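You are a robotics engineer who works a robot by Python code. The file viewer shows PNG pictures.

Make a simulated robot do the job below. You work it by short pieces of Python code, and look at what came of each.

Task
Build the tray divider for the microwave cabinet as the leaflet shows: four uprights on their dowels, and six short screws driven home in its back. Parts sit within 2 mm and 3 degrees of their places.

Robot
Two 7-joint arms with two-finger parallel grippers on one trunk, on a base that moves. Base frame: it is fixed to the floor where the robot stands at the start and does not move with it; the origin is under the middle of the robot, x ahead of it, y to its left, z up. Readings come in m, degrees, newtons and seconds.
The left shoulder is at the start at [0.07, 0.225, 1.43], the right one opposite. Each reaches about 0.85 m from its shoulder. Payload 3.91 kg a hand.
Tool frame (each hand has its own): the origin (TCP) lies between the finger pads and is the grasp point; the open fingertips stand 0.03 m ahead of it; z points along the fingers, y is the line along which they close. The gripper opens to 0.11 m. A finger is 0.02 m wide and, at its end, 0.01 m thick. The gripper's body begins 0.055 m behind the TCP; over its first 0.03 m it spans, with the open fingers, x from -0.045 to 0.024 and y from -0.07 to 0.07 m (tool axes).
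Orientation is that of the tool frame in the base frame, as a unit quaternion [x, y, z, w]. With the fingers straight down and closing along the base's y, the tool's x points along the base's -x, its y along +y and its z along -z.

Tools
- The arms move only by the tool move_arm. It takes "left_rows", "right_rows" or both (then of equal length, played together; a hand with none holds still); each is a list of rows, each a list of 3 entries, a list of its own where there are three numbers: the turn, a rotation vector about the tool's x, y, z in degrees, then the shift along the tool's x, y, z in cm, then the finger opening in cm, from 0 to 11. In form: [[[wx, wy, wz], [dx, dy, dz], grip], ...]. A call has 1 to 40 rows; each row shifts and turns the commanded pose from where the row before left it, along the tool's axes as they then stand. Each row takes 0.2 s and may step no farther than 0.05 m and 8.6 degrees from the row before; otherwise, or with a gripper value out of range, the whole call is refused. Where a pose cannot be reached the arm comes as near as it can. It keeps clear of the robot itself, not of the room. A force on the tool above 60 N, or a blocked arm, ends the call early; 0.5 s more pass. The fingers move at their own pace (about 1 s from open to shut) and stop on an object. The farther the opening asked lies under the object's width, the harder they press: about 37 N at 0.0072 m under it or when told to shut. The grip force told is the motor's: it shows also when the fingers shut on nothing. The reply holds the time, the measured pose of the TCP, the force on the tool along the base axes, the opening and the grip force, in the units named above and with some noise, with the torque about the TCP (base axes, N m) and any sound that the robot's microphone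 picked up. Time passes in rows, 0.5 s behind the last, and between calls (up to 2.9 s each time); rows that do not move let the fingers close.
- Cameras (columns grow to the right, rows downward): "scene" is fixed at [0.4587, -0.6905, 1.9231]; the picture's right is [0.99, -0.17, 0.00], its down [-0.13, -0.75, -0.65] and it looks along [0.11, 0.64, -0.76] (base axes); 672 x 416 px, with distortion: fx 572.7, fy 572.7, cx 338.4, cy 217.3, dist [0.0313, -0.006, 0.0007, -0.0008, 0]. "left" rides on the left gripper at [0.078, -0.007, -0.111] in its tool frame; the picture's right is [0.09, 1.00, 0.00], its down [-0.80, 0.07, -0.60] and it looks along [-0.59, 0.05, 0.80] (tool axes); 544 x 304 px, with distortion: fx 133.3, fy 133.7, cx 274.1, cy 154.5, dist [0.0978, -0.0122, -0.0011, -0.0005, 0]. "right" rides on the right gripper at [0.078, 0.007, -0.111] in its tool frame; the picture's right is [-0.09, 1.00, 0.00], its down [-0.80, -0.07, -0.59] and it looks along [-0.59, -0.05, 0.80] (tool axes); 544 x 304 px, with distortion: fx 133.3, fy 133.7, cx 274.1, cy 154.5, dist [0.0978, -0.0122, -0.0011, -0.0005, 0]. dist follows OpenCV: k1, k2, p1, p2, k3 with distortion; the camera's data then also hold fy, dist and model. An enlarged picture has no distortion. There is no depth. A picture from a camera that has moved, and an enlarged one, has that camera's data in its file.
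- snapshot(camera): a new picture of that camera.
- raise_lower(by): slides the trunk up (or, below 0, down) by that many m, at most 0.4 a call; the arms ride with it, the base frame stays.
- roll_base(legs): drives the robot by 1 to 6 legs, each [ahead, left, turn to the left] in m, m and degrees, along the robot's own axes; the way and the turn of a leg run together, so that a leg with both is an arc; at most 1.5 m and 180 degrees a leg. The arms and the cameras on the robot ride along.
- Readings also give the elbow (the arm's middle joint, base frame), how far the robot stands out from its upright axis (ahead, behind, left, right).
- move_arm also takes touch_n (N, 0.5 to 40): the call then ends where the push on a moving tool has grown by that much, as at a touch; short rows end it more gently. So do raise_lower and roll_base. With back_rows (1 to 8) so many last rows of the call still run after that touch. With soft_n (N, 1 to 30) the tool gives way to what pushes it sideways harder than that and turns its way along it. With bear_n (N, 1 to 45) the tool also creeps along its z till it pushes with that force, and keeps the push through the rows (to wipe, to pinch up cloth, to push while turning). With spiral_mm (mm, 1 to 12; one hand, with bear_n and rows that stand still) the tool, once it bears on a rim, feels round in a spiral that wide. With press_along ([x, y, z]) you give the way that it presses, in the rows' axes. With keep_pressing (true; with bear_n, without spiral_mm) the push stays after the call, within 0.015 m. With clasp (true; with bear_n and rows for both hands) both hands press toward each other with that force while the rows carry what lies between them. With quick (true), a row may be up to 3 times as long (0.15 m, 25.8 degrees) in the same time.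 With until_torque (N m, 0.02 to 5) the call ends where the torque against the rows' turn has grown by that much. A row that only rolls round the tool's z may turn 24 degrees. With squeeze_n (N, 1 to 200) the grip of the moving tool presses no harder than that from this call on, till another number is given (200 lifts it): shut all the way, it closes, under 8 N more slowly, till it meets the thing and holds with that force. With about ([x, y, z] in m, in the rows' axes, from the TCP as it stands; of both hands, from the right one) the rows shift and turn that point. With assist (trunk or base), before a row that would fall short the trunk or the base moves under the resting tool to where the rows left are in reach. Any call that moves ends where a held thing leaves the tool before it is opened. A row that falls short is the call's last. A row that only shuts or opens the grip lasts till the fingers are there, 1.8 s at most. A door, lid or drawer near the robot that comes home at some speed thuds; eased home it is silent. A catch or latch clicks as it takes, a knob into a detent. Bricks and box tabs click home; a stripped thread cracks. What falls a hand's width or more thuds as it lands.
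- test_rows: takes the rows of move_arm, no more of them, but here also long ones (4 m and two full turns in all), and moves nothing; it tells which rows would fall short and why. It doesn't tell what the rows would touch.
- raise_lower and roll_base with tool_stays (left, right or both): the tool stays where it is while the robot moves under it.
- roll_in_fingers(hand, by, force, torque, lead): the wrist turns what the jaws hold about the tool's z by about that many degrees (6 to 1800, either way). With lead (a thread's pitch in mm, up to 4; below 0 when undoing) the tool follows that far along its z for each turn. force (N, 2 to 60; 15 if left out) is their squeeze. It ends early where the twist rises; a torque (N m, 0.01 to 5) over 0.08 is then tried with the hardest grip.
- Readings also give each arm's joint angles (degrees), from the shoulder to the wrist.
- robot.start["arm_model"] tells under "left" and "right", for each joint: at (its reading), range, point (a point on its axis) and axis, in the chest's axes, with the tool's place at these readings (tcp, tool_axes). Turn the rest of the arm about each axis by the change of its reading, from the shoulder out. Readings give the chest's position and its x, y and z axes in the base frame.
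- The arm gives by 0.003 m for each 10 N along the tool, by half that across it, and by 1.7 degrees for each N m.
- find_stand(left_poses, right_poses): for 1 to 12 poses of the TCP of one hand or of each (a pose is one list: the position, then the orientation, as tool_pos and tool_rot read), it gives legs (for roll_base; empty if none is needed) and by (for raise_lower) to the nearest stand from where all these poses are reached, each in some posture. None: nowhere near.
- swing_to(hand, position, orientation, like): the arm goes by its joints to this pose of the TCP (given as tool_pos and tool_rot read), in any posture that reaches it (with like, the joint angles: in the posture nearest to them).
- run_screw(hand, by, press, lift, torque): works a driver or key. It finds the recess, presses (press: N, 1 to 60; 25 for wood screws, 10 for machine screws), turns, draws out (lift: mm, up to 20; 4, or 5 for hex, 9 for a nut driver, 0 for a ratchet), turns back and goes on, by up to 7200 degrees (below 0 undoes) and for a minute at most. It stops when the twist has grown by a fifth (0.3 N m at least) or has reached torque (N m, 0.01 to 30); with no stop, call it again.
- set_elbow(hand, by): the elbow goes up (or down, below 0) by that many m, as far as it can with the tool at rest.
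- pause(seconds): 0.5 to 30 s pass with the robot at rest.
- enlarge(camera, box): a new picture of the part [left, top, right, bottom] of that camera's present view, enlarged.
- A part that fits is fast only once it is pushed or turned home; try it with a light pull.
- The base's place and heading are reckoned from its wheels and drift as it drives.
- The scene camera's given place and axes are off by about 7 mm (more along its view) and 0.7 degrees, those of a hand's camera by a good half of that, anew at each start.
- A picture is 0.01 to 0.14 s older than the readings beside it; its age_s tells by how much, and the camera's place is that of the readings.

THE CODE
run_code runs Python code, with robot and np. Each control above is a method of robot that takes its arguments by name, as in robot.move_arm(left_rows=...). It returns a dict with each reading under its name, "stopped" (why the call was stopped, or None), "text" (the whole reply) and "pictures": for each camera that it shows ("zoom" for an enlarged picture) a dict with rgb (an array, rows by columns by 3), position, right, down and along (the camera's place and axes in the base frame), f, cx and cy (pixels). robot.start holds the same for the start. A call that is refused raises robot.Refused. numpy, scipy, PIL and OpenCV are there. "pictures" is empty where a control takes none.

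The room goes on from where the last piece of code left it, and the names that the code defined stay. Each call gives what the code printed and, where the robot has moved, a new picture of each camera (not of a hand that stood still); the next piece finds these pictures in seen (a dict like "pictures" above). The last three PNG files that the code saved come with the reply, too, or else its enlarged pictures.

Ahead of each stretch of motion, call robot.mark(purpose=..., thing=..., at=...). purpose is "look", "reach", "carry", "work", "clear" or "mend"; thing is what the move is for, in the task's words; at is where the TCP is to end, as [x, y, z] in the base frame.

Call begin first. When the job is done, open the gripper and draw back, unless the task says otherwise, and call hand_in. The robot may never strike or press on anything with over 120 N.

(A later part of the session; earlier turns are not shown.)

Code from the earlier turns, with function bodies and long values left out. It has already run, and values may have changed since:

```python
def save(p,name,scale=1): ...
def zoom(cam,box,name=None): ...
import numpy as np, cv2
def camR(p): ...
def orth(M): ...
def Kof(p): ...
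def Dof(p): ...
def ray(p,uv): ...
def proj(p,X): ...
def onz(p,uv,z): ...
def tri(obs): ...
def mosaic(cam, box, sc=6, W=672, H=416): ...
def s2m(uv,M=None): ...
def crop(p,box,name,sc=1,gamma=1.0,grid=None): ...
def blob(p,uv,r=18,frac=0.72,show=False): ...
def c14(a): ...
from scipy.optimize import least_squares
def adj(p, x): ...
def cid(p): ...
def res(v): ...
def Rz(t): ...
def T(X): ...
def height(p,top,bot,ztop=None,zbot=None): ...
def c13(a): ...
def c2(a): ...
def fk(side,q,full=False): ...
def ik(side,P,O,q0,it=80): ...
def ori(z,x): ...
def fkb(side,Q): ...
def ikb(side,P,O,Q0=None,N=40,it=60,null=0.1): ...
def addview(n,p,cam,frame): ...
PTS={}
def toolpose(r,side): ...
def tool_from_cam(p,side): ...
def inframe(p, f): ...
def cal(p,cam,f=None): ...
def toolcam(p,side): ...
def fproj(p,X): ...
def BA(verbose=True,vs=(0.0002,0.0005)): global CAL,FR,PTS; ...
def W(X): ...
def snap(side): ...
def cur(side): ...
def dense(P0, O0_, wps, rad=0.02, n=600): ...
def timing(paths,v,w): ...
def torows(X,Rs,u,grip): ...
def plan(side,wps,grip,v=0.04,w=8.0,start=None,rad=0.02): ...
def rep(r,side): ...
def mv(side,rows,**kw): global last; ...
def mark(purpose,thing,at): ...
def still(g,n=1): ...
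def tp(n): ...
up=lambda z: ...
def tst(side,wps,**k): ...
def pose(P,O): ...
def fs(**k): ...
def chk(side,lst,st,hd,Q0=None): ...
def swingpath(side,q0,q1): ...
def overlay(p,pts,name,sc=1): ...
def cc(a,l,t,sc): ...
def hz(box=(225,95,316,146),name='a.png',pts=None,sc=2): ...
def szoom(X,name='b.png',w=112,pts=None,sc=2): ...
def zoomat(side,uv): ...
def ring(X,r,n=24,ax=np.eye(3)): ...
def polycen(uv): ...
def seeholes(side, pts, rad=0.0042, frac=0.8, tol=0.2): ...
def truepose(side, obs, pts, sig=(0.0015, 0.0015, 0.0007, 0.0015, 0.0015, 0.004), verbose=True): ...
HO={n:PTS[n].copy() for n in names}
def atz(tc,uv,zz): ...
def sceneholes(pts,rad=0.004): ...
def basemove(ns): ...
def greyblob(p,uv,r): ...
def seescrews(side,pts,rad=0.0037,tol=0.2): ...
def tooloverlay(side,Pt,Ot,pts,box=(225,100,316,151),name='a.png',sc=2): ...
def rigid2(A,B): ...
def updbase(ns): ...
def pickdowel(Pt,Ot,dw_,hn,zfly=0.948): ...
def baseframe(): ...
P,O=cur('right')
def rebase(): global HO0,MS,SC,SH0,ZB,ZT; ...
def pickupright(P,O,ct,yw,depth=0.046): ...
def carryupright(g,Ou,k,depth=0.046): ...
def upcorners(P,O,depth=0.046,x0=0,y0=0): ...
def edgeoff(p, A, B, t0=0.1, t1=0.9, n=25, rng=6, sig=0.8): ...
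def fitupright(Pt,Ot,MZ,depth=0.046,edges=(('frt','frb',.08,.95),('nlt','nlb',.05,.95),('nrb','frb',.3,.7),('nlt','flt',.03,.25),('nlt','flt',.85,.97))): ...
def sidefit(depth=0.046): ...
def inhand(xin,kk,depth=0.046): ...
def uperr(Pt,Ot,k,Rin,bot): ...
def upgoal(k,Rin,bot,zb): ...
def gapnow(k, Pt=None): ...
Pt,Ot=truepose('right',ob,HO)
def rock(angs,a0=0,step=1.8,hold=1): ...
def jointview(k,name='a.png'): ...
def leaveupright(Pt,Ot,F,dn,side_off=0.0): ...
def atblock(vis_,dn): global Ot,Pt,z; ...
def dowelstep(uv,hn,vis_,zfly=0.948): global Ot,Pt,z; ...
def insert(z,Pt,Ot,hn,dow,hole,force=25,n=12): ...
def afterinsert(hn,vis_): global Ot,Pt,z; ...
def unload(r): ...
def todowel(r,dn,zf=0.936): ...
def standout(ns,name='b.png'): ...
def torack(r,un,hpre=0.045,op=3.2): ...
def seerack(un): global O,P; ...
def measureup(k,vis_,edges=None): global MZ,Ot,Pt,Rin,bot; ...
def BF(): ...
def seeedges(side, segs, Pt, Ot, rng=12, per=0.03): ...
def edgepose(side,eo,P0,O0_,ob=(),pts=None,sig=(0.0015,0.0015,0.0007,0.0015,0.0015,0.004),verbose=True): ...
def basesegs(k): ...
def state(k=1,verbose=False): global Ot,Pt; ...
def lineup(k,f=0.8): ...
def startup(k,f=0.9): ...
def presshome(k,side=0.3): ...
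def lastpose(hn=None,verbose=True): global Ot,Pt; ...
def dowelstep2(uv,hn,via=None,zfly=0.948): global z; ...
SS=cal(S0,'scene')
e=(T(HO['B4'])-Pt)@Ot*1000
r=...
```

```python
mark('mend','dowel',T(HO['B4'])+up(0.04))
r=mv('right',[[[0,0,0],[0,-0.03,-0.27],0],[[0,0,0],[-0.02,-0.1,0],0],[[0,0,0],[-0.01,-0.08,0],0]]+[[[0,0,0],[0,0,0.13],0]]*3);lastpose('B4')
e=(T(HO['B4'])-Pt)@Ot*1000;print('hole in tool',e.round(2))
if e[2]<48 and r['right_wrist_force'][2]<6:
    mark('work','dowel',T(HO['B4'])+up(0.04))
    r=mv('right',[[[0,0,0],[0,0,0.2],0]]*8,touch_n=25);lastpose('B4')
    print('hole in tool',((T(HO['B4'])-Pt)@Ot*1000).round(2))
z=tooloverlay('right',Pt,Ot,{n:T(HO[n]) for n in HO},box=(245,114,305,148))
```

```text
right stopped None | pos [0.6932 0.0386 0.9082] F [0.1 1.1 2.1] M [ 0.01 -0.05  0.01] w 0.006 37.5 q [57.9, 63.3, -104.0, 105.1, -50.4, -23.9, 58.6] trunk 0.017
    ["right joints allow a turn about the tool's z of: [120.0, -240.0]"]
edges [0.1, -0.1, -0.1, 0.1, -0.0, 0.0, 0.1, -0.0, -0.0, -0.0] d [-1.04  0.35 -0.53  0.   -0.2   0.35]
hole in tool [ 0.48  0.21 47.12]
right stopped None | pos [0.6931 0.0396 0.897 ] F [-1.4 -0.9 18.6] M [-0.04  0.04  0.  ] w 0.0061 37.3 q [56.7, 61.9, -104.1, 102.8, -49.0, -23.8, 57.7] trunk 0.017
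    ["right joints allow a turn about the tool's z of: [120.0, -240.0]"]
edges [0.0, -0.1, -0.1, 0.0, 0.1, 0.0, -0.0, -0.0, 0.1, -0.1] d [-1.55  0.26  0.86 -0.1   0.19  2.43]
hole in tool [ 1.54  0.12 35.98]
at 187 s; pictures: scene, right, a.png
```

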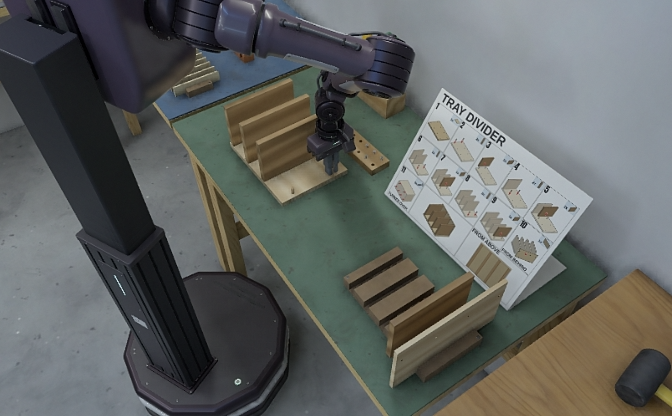

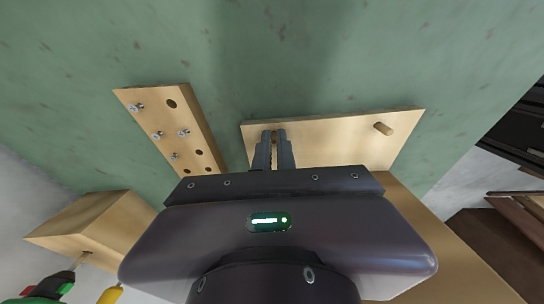

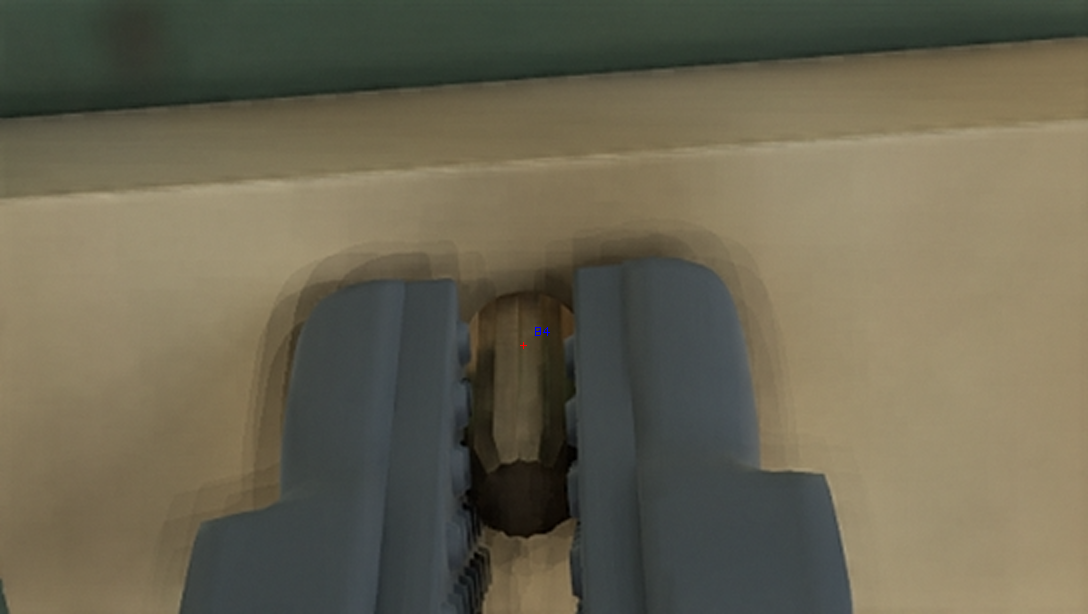

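```python
vis=[]
r=torack(r,'U4');ct,yw=seerack('U4');print(ct,np.degrees(yw))
def scenebase(verbose=True):
    # base pose from its edges in the scene camera
    f=BF();segs=[(f(0.095,-0.135),f(-0.095,-0.135)),(f(0.1,-0.13),f(0.1,-0.055)),(f(-0.1,-0.13),f(-0.1,-0.055)),(f(-0.1,-0.025),f(-0.1,0.025)),(f(-0.1,0.055),f(-0.1,0.105))]
    eo=[]
    for A,B in segs:
        u,v=proj(SS,W((A+B)/2));zc=cal(robot.enlarge(camera='scene',box=[u-56,v-34.67,u+56,v+34.67])['pictures']['zoom'],'scene')
        o,nr=edgeoff(zc,W(A),W(B),0,1,n=15,rng=5);eo.append((zc,A,B,np.array([k[1] for k in o])))
        if verbose: print(len(o),np.round(np.median([k[2] for k in o]),2),end=' | ')
    c=baseframe()[0]
    def res(x):
        r=[]
        for zc,A,B,q in eo:
            uv=fproj(zc,np.array([W(c+Rz(x[2])@(X-c)+[x[0],x[1],0]) for X in (A,B)]));d=uv[1]-uv[0];d/=np.linalg.norm(d);r.append((q-uv[0])@np.array([-d[1],d[0]]))
        return np.concatenate(r)
    so=least_squares(res,np.zeros(3),x_scale=1e-3,loss='soft_l1',f_scale=0.5);print('base d',(so.x*1000).round(2),'rms',np.sqrt((so.fun**2).mean()).round(2));return so.x
xb=scenebase();zs=standout(['F4','B4'])
```

```text
right stopped None | pos [ 0.589  -0.449   1.0295] F [ 0.3 -0.   0.1] M [-0.01  0.   -0.01] w 0.0323 0.0 q [47.0, 118.4, -112.5, 84.8, -29.0, 23.4, -88.6] trunk 0.017
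    ["right joints allow a turn about the tool's z of: [290.0, -130.0]"]
edge 25 y0 mm -7.32 deg -0.43 sd 0.23 | edge 25 y0 mm 6.93 deg -0.11 sd 0.01 | end x 99.12 model [-0.56 -1.57 45.58]
(np.float64(-0.000478393911992836), np.float64(-0.00019583435748121237)) -1.5728385135840546
15 -0.75 | 15 -0.75 | 15 -0.25 | 15 -0.25 | 15 -0.25 | base d [-0.14 -0.35 -0.79] rms 0.19
at 191 s; pictures: scene, right, a.png, b.png
```

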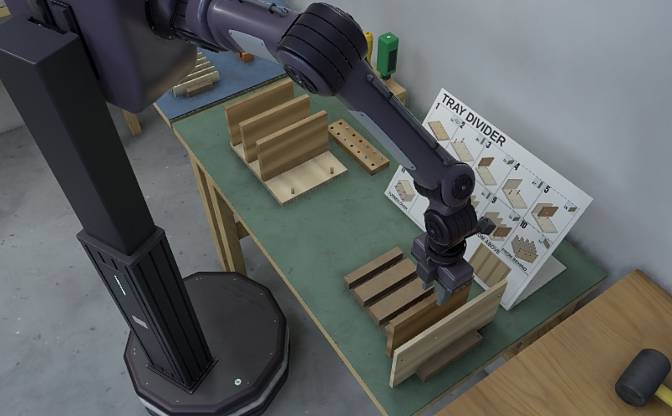

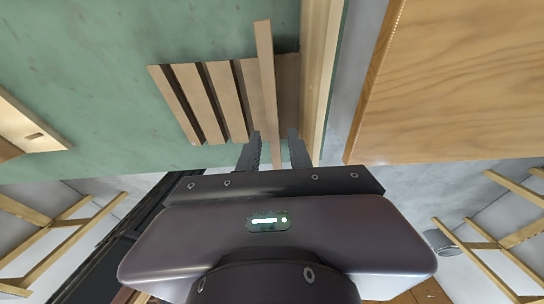

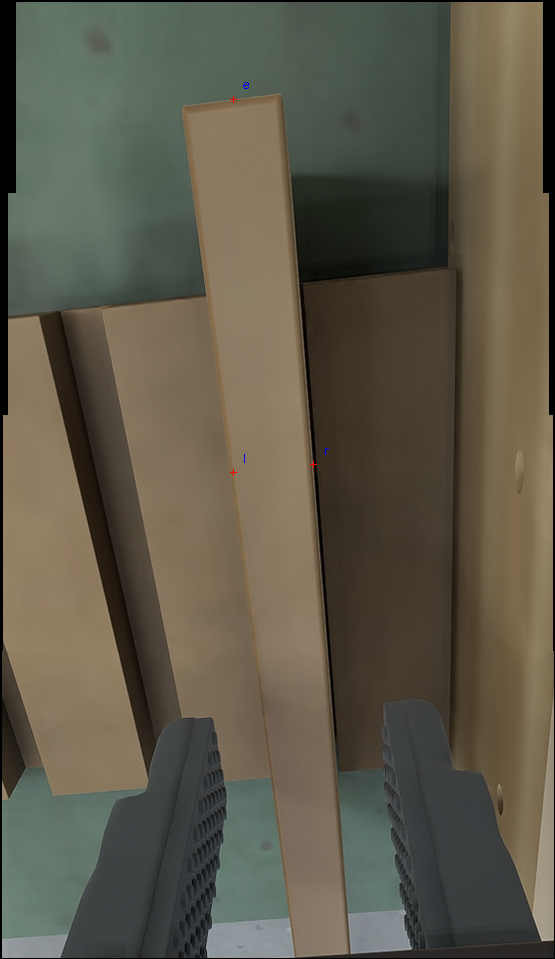

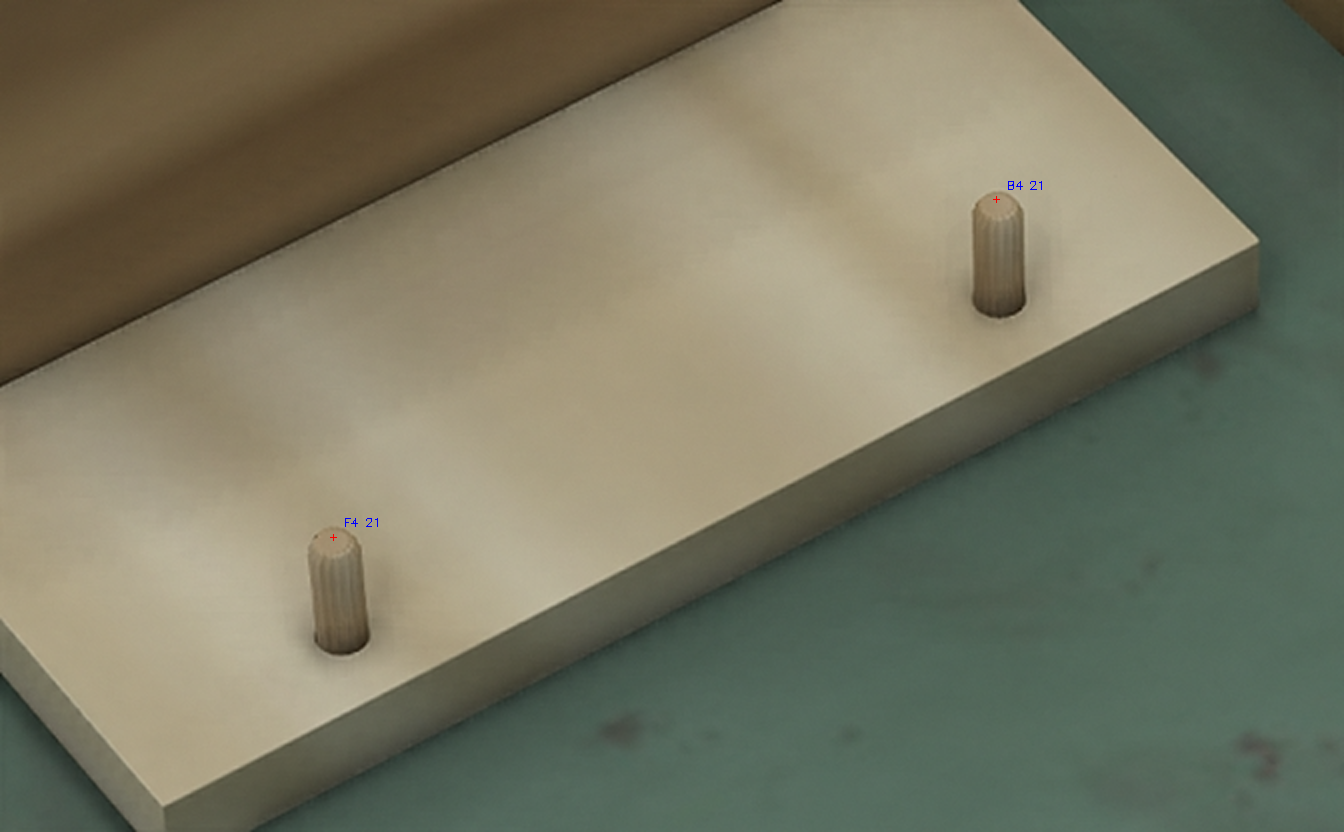

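```python
DEP=0.031
g,Ou=pickupright(P,O,(ct[0],-0.0004),np.radians(-1.7),DEP)
hov,Ob=carryupright(g,Ou,4,DEP)
Pc,Oc=cur('right');eo=seeedges('right',basesegs(4),Pc,Oc,rng=16);Pt,Ot=edgepose('right',eo,Pc,Oc)
u,v=proj(SS,W(Pt-up(0.04)));MZ=mosaic('scene',[u-62,v-60,u+62,v+60])
xin=fitupright(Pt,Ot,MZ,DEP);kk=sidefit(DEP-xin[1]);Rin,bot=inhand(xin,kk,DEP);uperr(Pt,Ot,4,Rin,bot)
uc=upcorners(Pt+Ot@np.array([xin[0],kk[1],xin[1]]),Ot@Rin,DEP)
overlay(cal(MZ,'scene'),{**{n:W(x) for n,x in uc.items() if 'lb' not in n or n[0]=='n'},'F':HO['F4']+up(.021),'B':HO['B4']+up(.021)},'a.png',2)
```

```text
right stopped None | pos [ 0.5892 -0.4493  0.9526] F [-0.2  1.7 -0.7] M [0.08 0.02 0.03] w 0.015 37.1 q [53.7, 106.3, -129.5, 75.7, -16.5, 23.4, -81.7] trunk 0.017
    ["right joints allow a turn about the tool's z of: [320.0, -100.0]"]
right stopped None | pos [0.6302 0.0394 0.9902] F [-0.3  0.3 -3.3] M [ 0.04  0.03 -0.02] w 0.0149 37.2 q [55.6, 72.1, -94.8, 126.1, -63.8, -29.9, -18.4] trunk 0.017
    ["right joints allow a turn about the tool's z of: [190.0, -150.0]"]
edges [0.0, -0.1, 0.0, 0.1, 0.0, 0.1, -0.0, -0.1] d [ 1.    1.48 -0.18  0.09 -0.16  3.03]
frt frb 24 [1.  0.5] | nlt nlb 24 [-0.5  -0.75] | nrb frb 25 [1.75 1.75] | nlt flt 23 [3.5 3.5] | nlt flt 25 [3.25 3.25] | 
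in hand: x,z mm [-0.07  1.51] pitch deg 0.04 shrink [0.29 0.36] bottom x -0.01 rms 0.54
edge 25 y0 mm -7.75 deg 0.37 | edge 25 y0 mm 7.58 deg -0.04 | 
F hole minus dowel top [-1.11  2.75  6.93] B hole minus dowel top [-0.99  2.81  6.55] tilt [-0.19 -0.29]
at 197 s; pictures: scene, right, a.png
```

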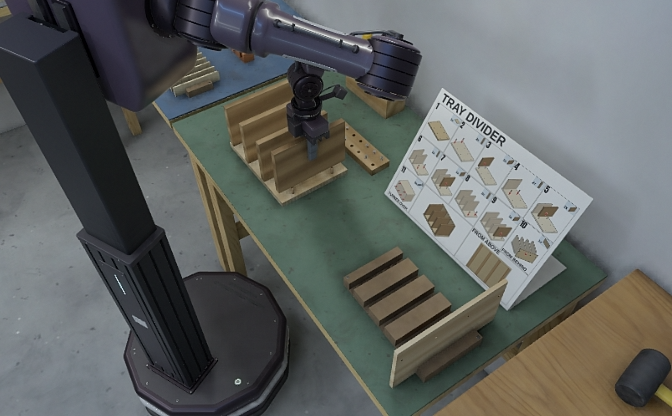

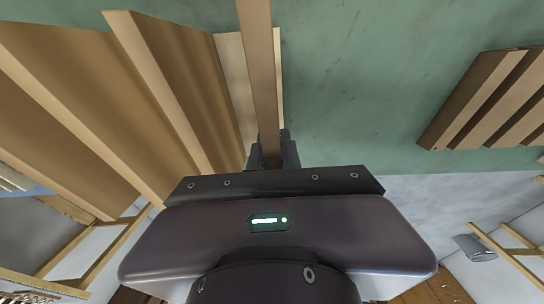

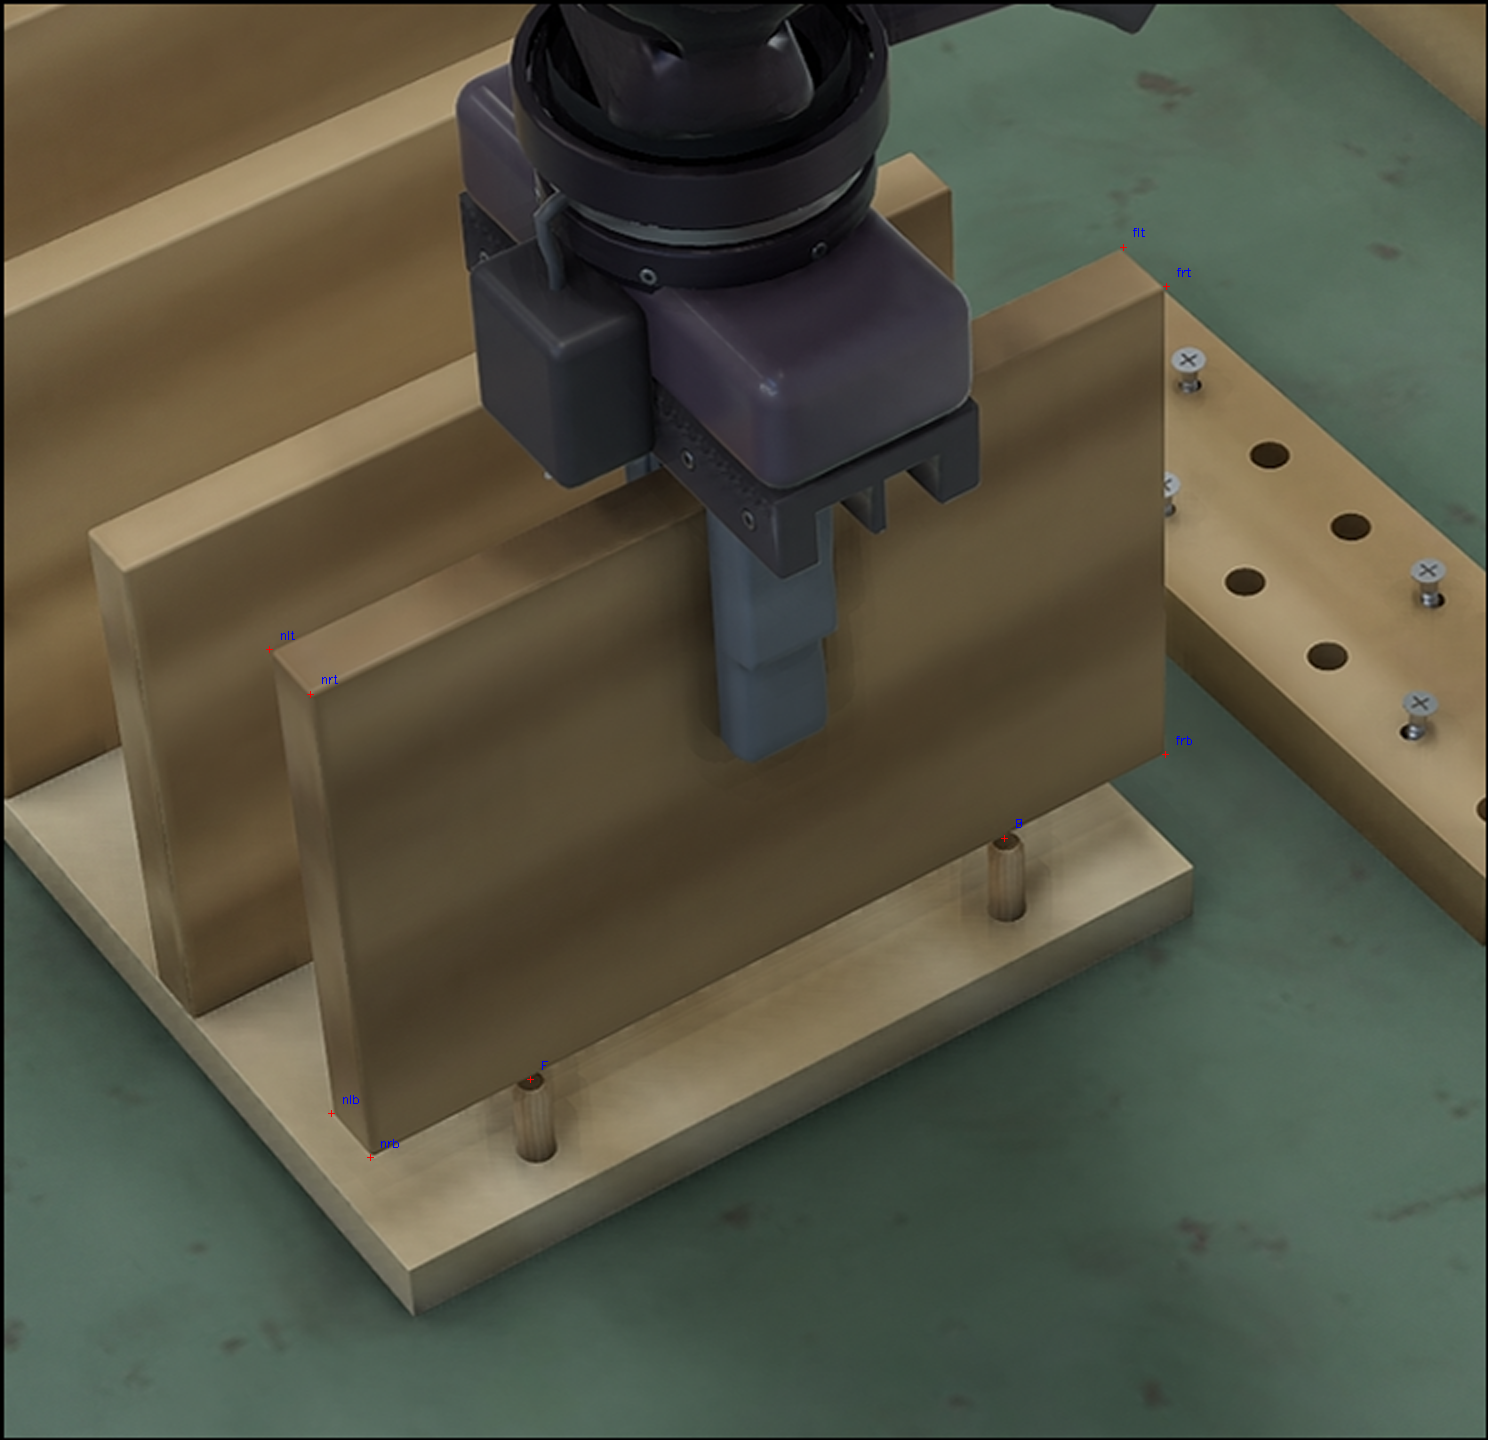

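```python
kk=np.array([0,0.00008]);Rin,bot=inhand(xin,kk,DEP);uperr(Pt,Ot,4,Rin,bot)
lineup(4,0.85);zs=gapnow(4)
```

```text
F hole minus dowel top [-1.12  2.42  6.94] B hole minus dowel top [-0.99  2.82  6.54] tilt [-0.19 -0.29]
right stopped None | pos [0.632  0.0366 0.9841] F [ 0.6  0.9 -3.2] M [-0.    0.01  0.04] w 0.0149 36.6 q [54.7, 72.6, -95.2, 125.4, -61.6, -30.3, -19.9] trunk 0.017
    ["right joints allow a turn about the tool's z of: [190.0, -150.0]"]
edges [0.0, 0.0, 0.0, -0.0, 0.1, 0.1, -0.1, -0.1] d [ 1.05  0.95 -0.61 -0.04 -0.1   2.84]
F hole minus dowel top [0.18 0.67 1.03] B hole minus dowel top [0.31 0.22 1.08] tilt [0.02 0.03]
at 198 s; pictures: scene, right, b.png
```

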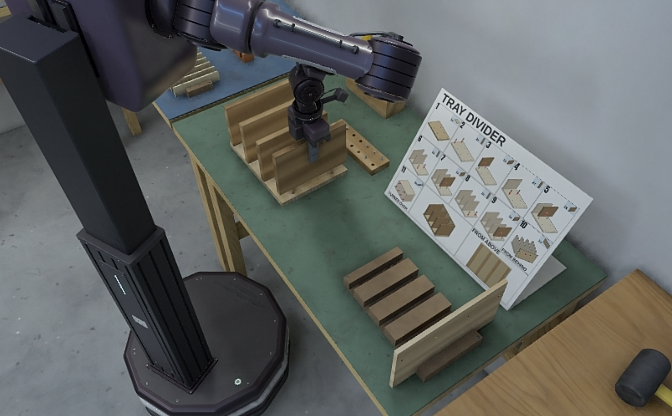

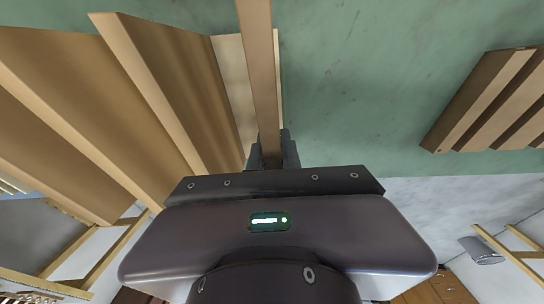

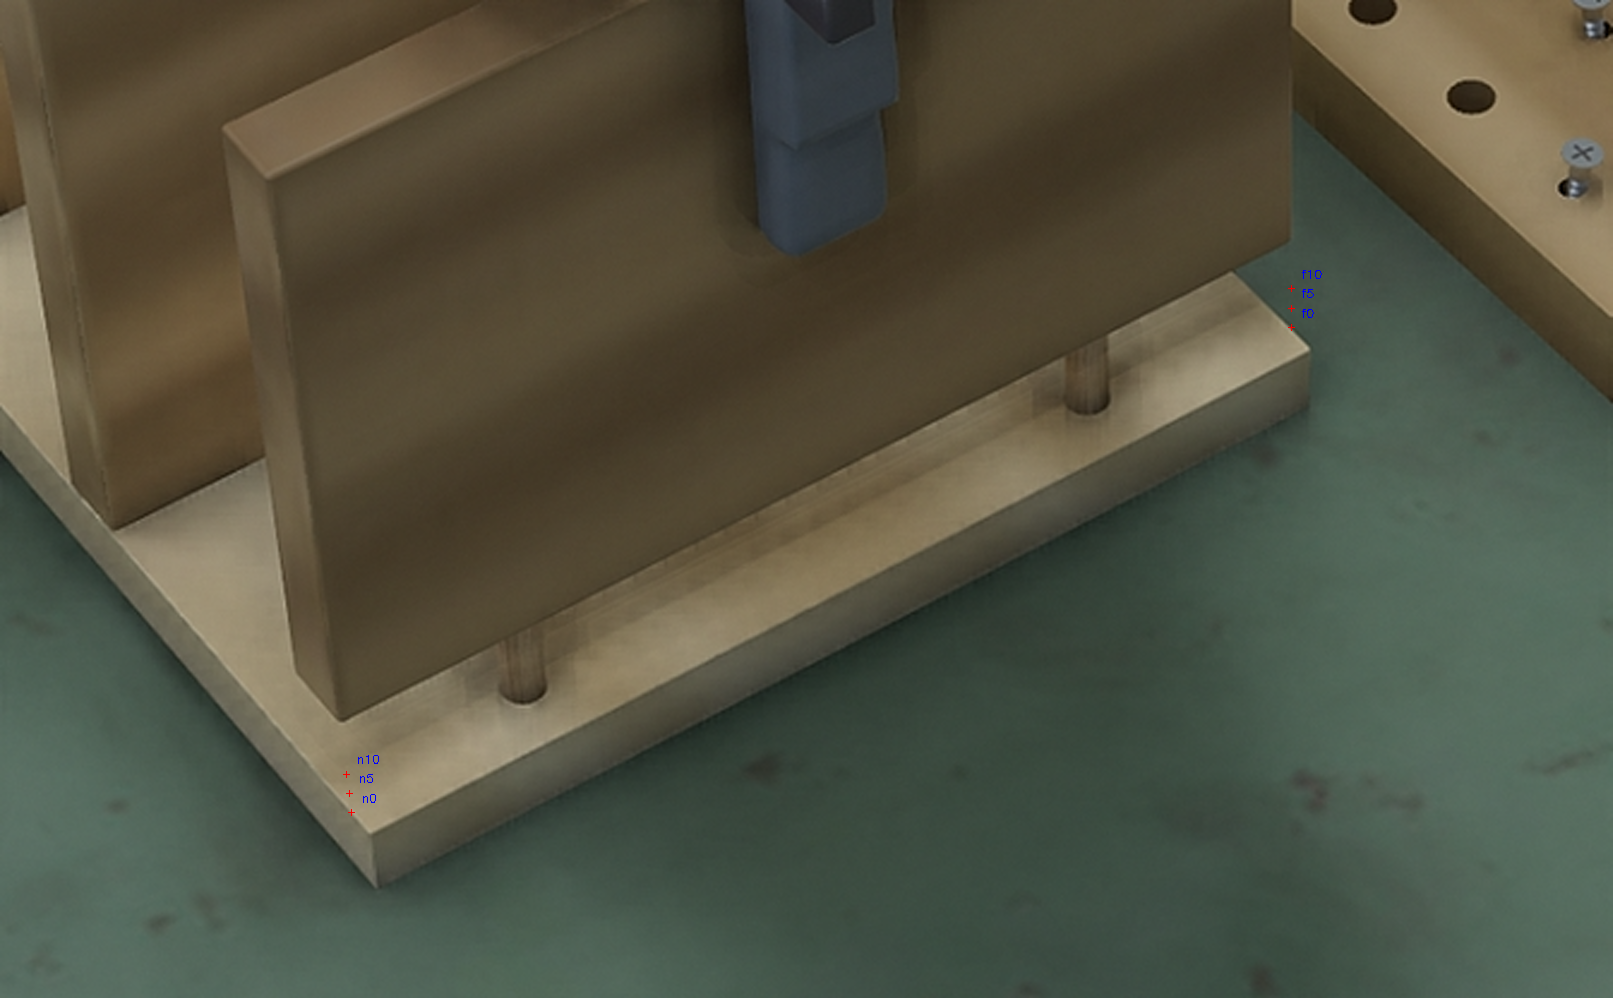

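```python
r=startup(4,0.7);zs=gapnow(4)
```

```text
right stopped stopped in row 10 (right hand): the force on the tool changed by as much as was asked; the commanded pose now lies on the row's line, as far along as the tool got | pos [0.6327 0.0368 0.975 ] F [ 1.1  0.9 -2.1] M [ 0.04  0.   -0.02] w 0.0149 36.7 q [53.5, 72.2, -95.4, 124.0, -59.9, -30.6, -21.9] trunk 0.014
    ["right joints allow a turn about the tool's z of: [190.0, -150.0]", "stopped in row 10 (right hand): the force on the tool changed by as much as was asked; the commanded pose now lies on the row's line, as far along as the tool got"]
F hole minus dowel top [ 0.15  0.06 -8.52] B hole minus dowel top [ 0.28  0.17 -8.31] tilt [0.1  0.06]
at 201 s; pictures: scene, right, b.png
```

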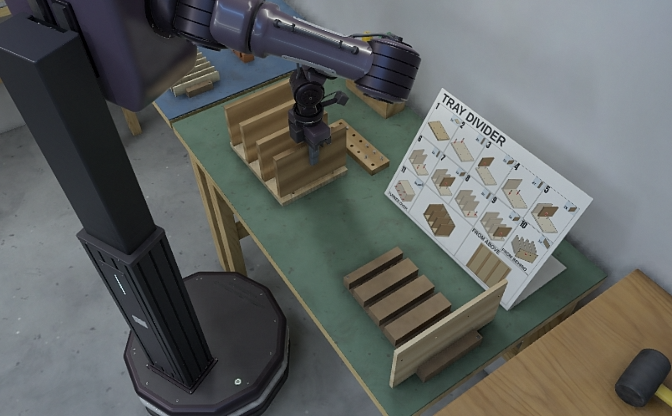

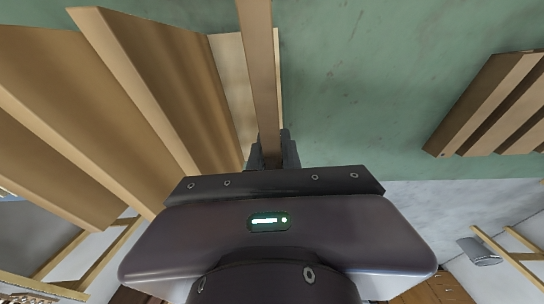

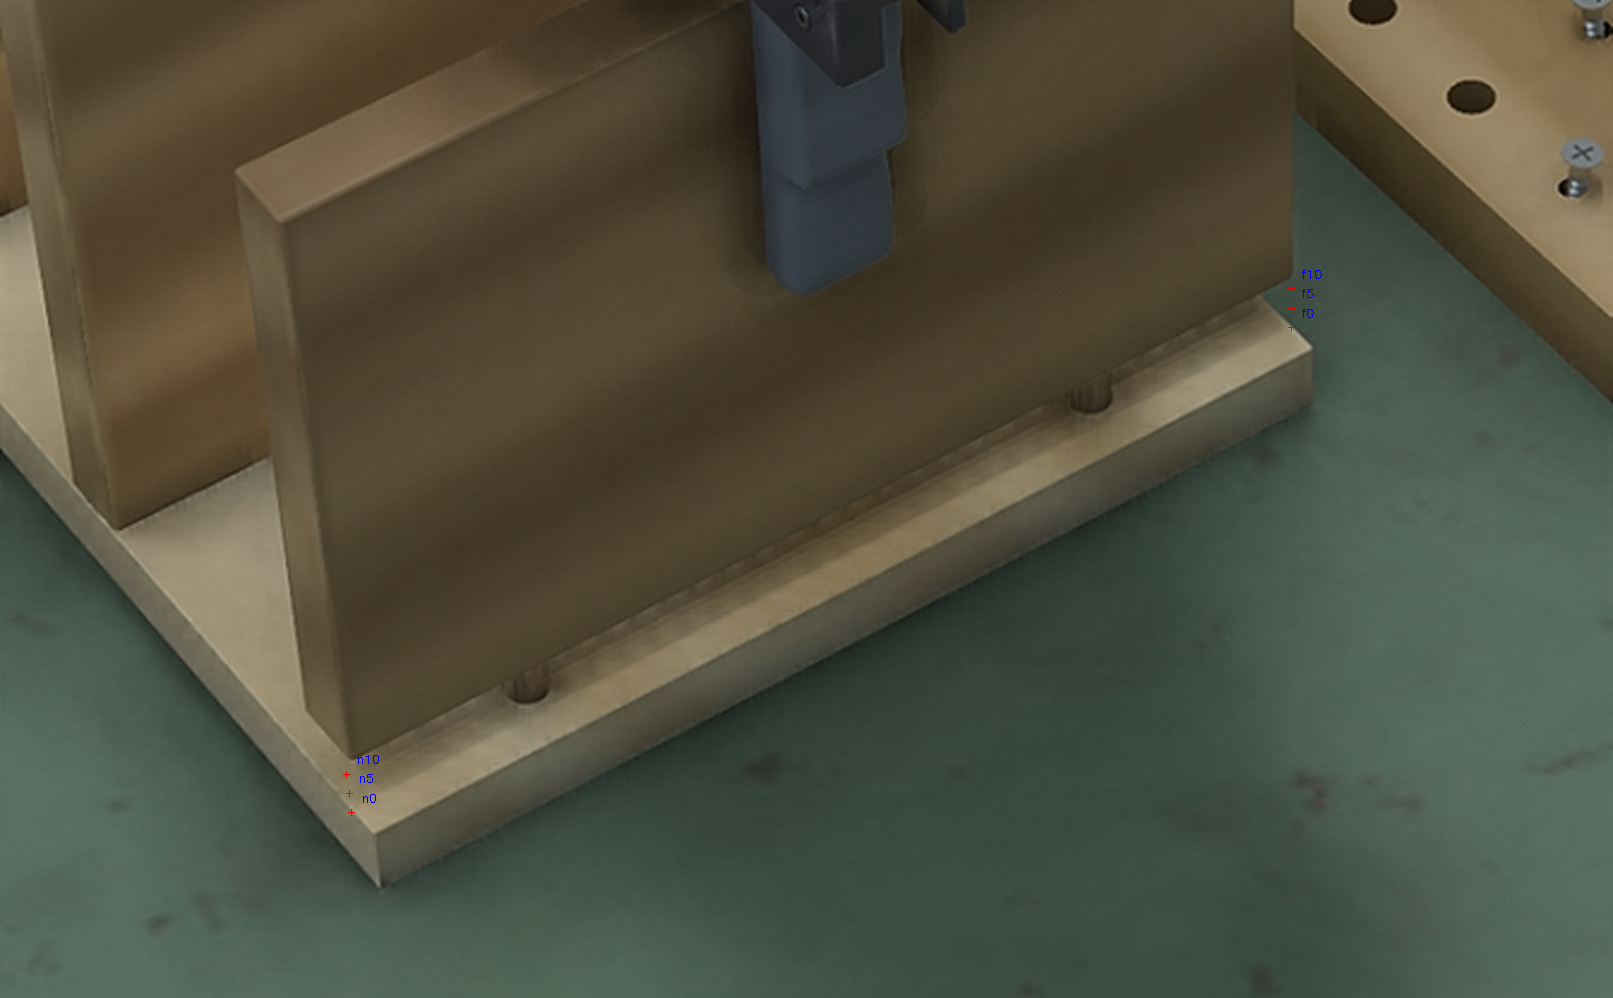

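```python
r=mv('right',still(0,2)+[[[0,0,0],[0,0.1,0],0]]*2+still(0,7),bear_n=45);state(4);print(Pt.round(4))
```

```text
right stopped None | pos [0.6319 0.0376 0.9569] F [ 0.9  1.2 29.2] M [-0.1   0.02 -0.13] w 0.0149 37.5 q [51.2, 70.6, -96.2, 120.6, -56.0, -31.6, -25.0] trunk 0.014
    ["right joints allow a turn about the tool's z of: [200.0, -150.0]"]
F hole minus dowel top [  0.72  -0.01 -27.7 ] B hole minus dowel top [  0.84   0.15 -26.98] tilt [0.34 0.05]
[0.6317 0.0381 0.9555]
at 203 s; pictures: scene, right, 1092_zoom.png, 1093_zoom.png, 1094_zoom.png
```

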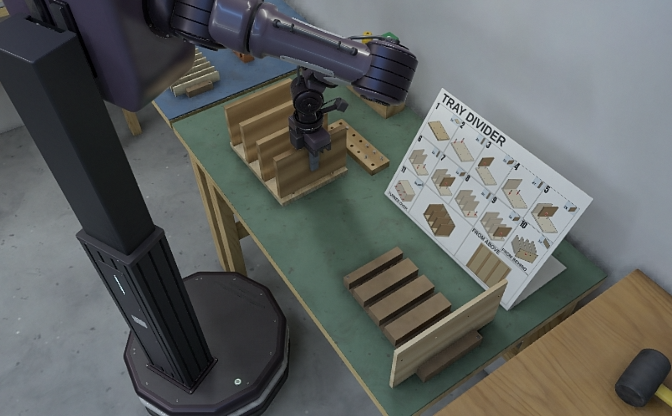

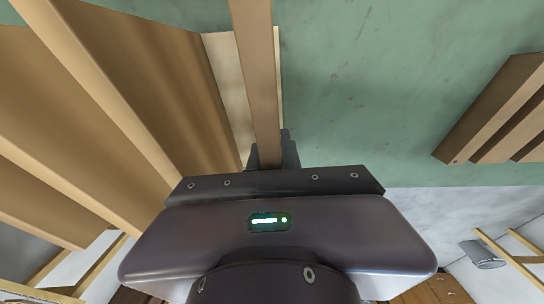

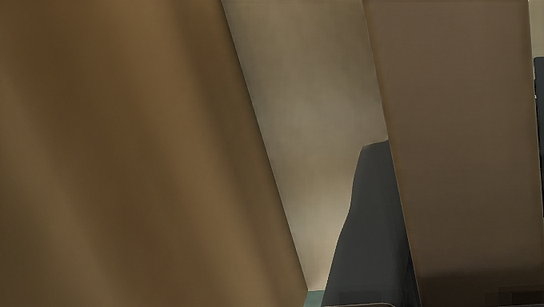

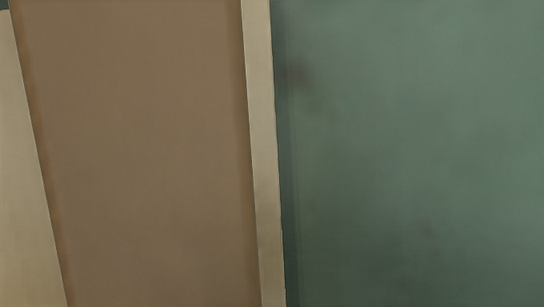

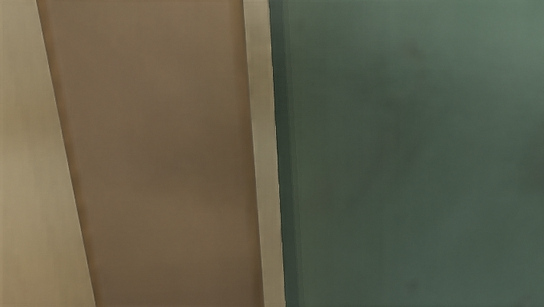

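```python
rows=still(0,4)+rock([4.8,-4.6,4.8,-4.6,4.8,-4.6,4.8,-4.4,0],0,step=3.2)
r=mv('right',rows,about=[0,0,0.079],bear_n=45);state(4);print(Pt.round(4));zs=gapnow(4);jointview(4)
```

```text
right stopped None | pos [0.6311 0.0365 0.9389] F [ 0.6 -0.2 42.6] M [-0.33  0.41 -0.16] w 0.0149 36.8 q [47.8, 69.3, -94.4, 117.5, -54.1, -31.4, -27.5] trunk 0.014
    ["right joints allow a turn about the tool's z of: [210.0, -150.0]"]
F hole minus dowel top [ -0.27  -0.05 -42.85] B hole minus dowel top [ -0.14   0.16 -43.42] tilt [-0.28  0.17]
[0.6318 0.0378 0.9397]
at 211 s; pictures: scene, right, b.png, a.png
```

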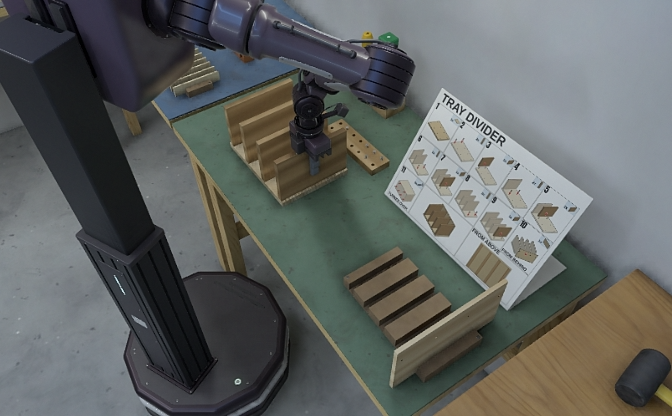

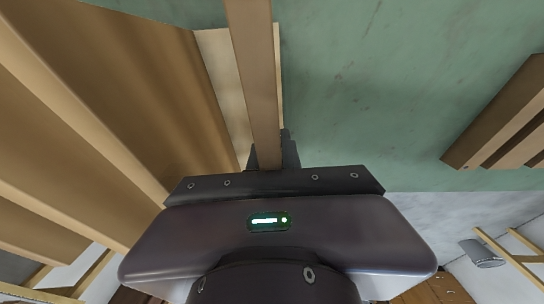

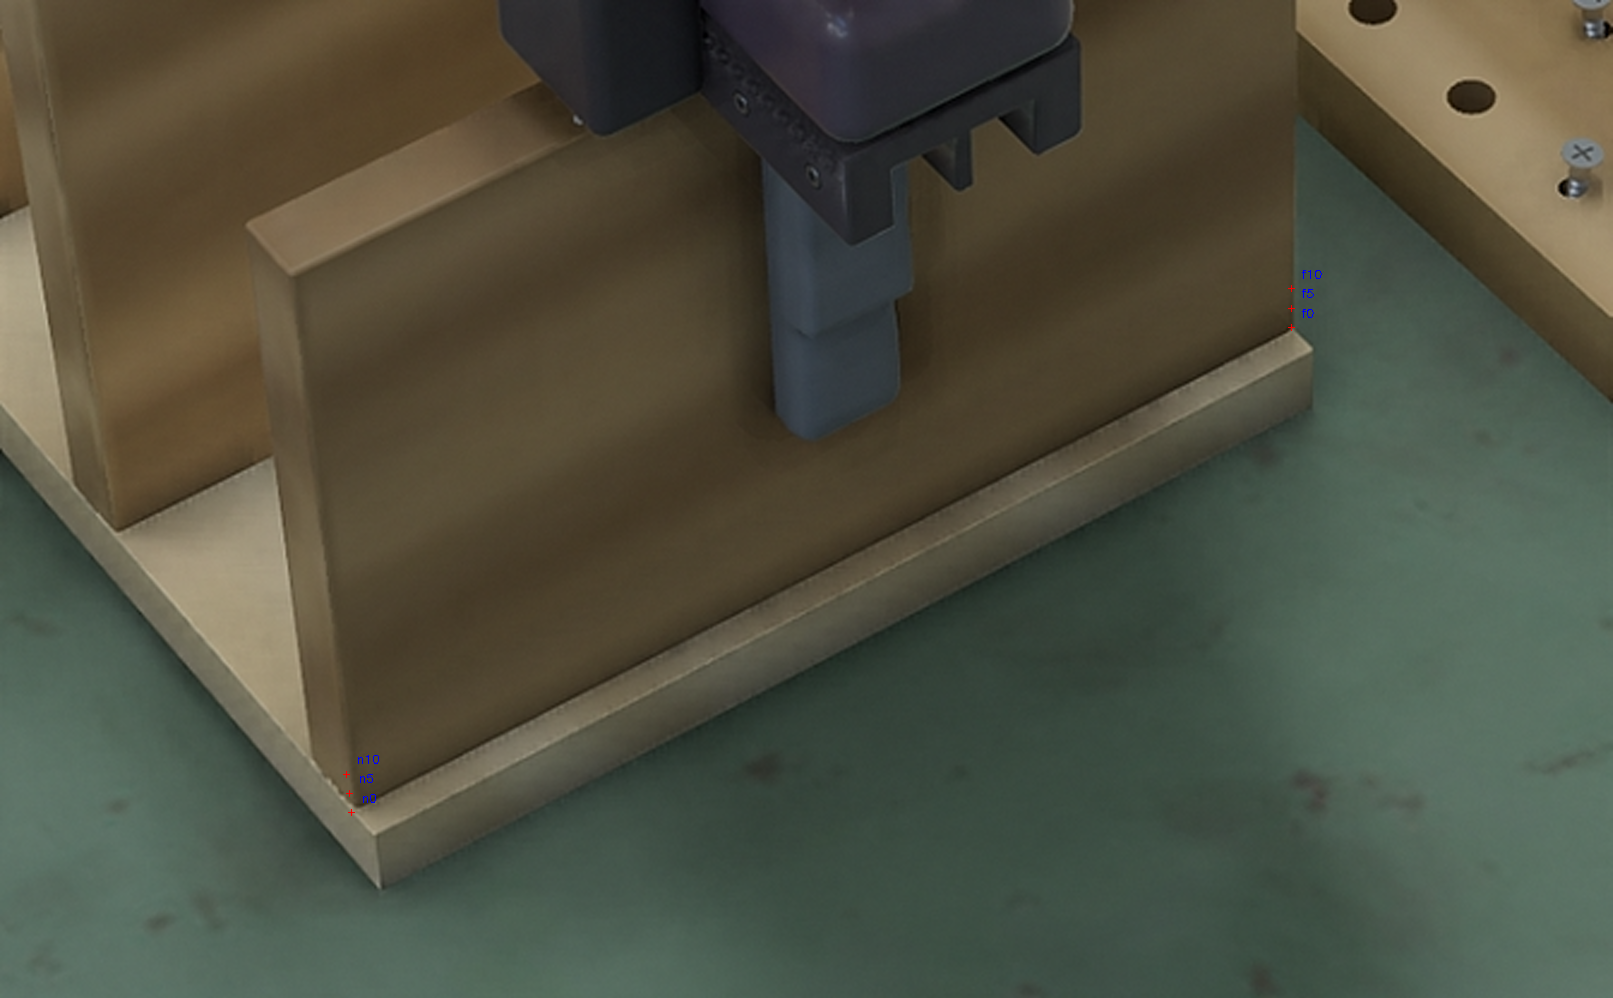

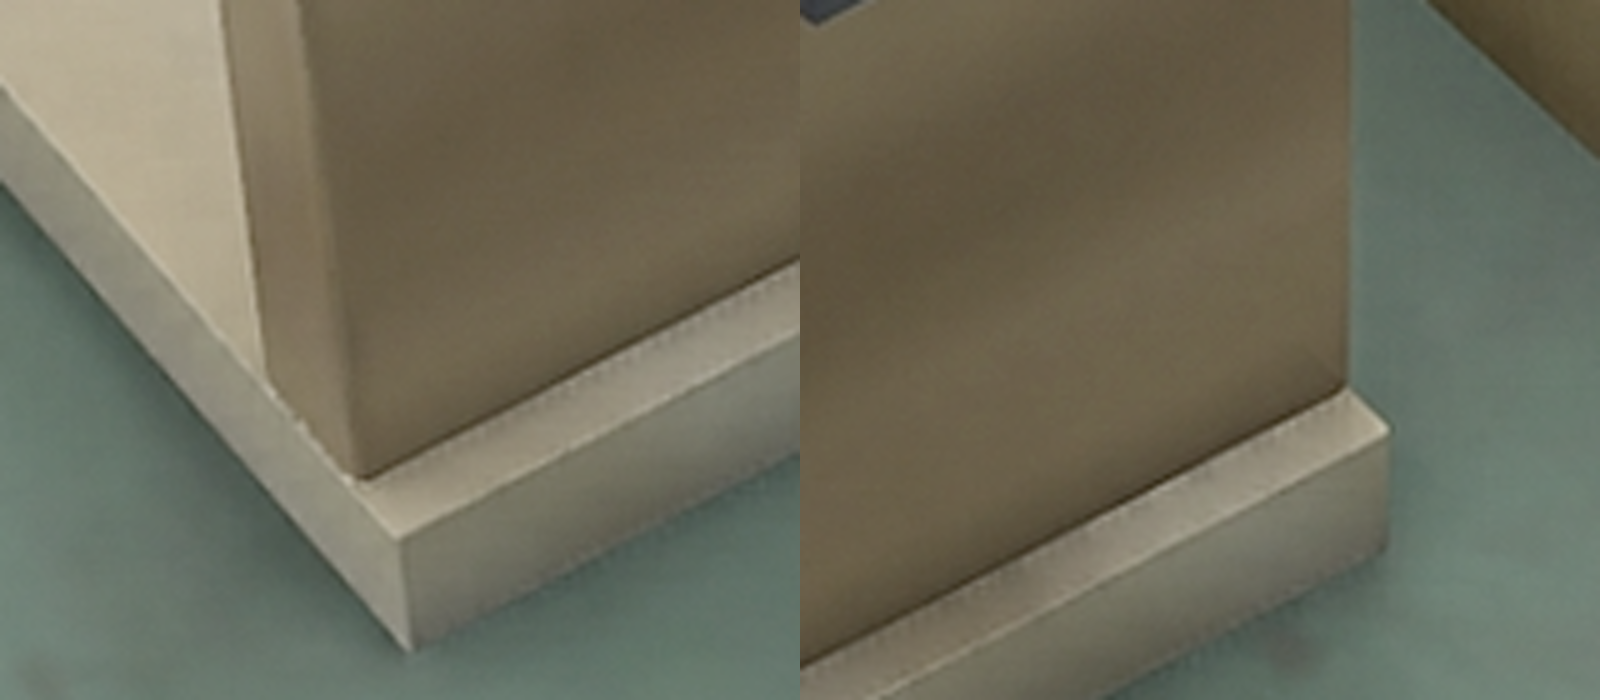

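```python
r=mv('right',rock([4.6,0],0,step=3.2)+still(0,1),about=[0,0,0.079],bear_n=45);state(4);print(Pt.round(4));jointview(4)
print(r['text'])
```

```text
right stopped None | pos [0.6308 0.0366 0.9387] F [ 0.5 -2.4 42.5] M [-0.17  0.28 -0.08] w 0.0149 37.0 q [47.4, 69.1, -94.2, 117.7, -54.1, -32.2, -27.3] trunk 0.014
    ["right joints allow a turn about the tool's z of: [210.0, -150.0]"]
F hole minus dowel top [ -1.86  -0.08 -43.45] B hole minus dowel top [ -1.73   0.11 -43.14] tilt [0.15 0.07]
[0.6295 0.038  0.9396]
time: 212.9
left_tool_pos: [0.0718, 0.8719, 1.105]
left_tool_rot: [-0.415, 0.91, -0.001, 0.0]
left_wrist_force: [0.0, -0.1, -0.3]
left_mean force: [0.14, -0.06, 0.08]
left_moment: [0.0, -0.01, 0.01]
left_grip_width: 0.11
left_finger_force: 0.1
left_joint angles: [-31.6, 104.7, 9.5, 102.1, -65.1, 7.6, 109.1]
left_elbow: [-0.1317, 0.6993, 1.4887]
right_tool_pos: [0.5551, 0.3018, 0.9387]
right_tool_rot: [0.977, 0.214, 0.002, -0.001]
right_wrist_force: [1.5, -1.9, 42.5]
right_mean force: [1.95, -1.43, 43.52]
right_moment: [-0.27, 0.18, -0.08]
right_grip_width: 0.0149
right_finger_force: 37.0
right_joint angles: [47.4, 69.1, -94.2, 117.7, -54.1, -32.2, -27.3]
right_elbow: [0.6567, 0.0643, 1.3435]
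right joints allow a turn about the tool's z of: [210.0, -150.0]
trunk travel left (down, up): [-0.926, 0.014]
robot x, y, heading: [0.1741, 0.2664, 49.1]
stands out: [0.436, 0.265, 0.586, 0.564]
chest position: [0.1747, 0.2703, 1.4302]
chest axes: [[0.6554, 0.7553, -0.0007], [-0.7553, 0.6554, -0.0023], [-0.0012, 0.002, 1.0]]
at 213 s; pictures: scene, a.png
```

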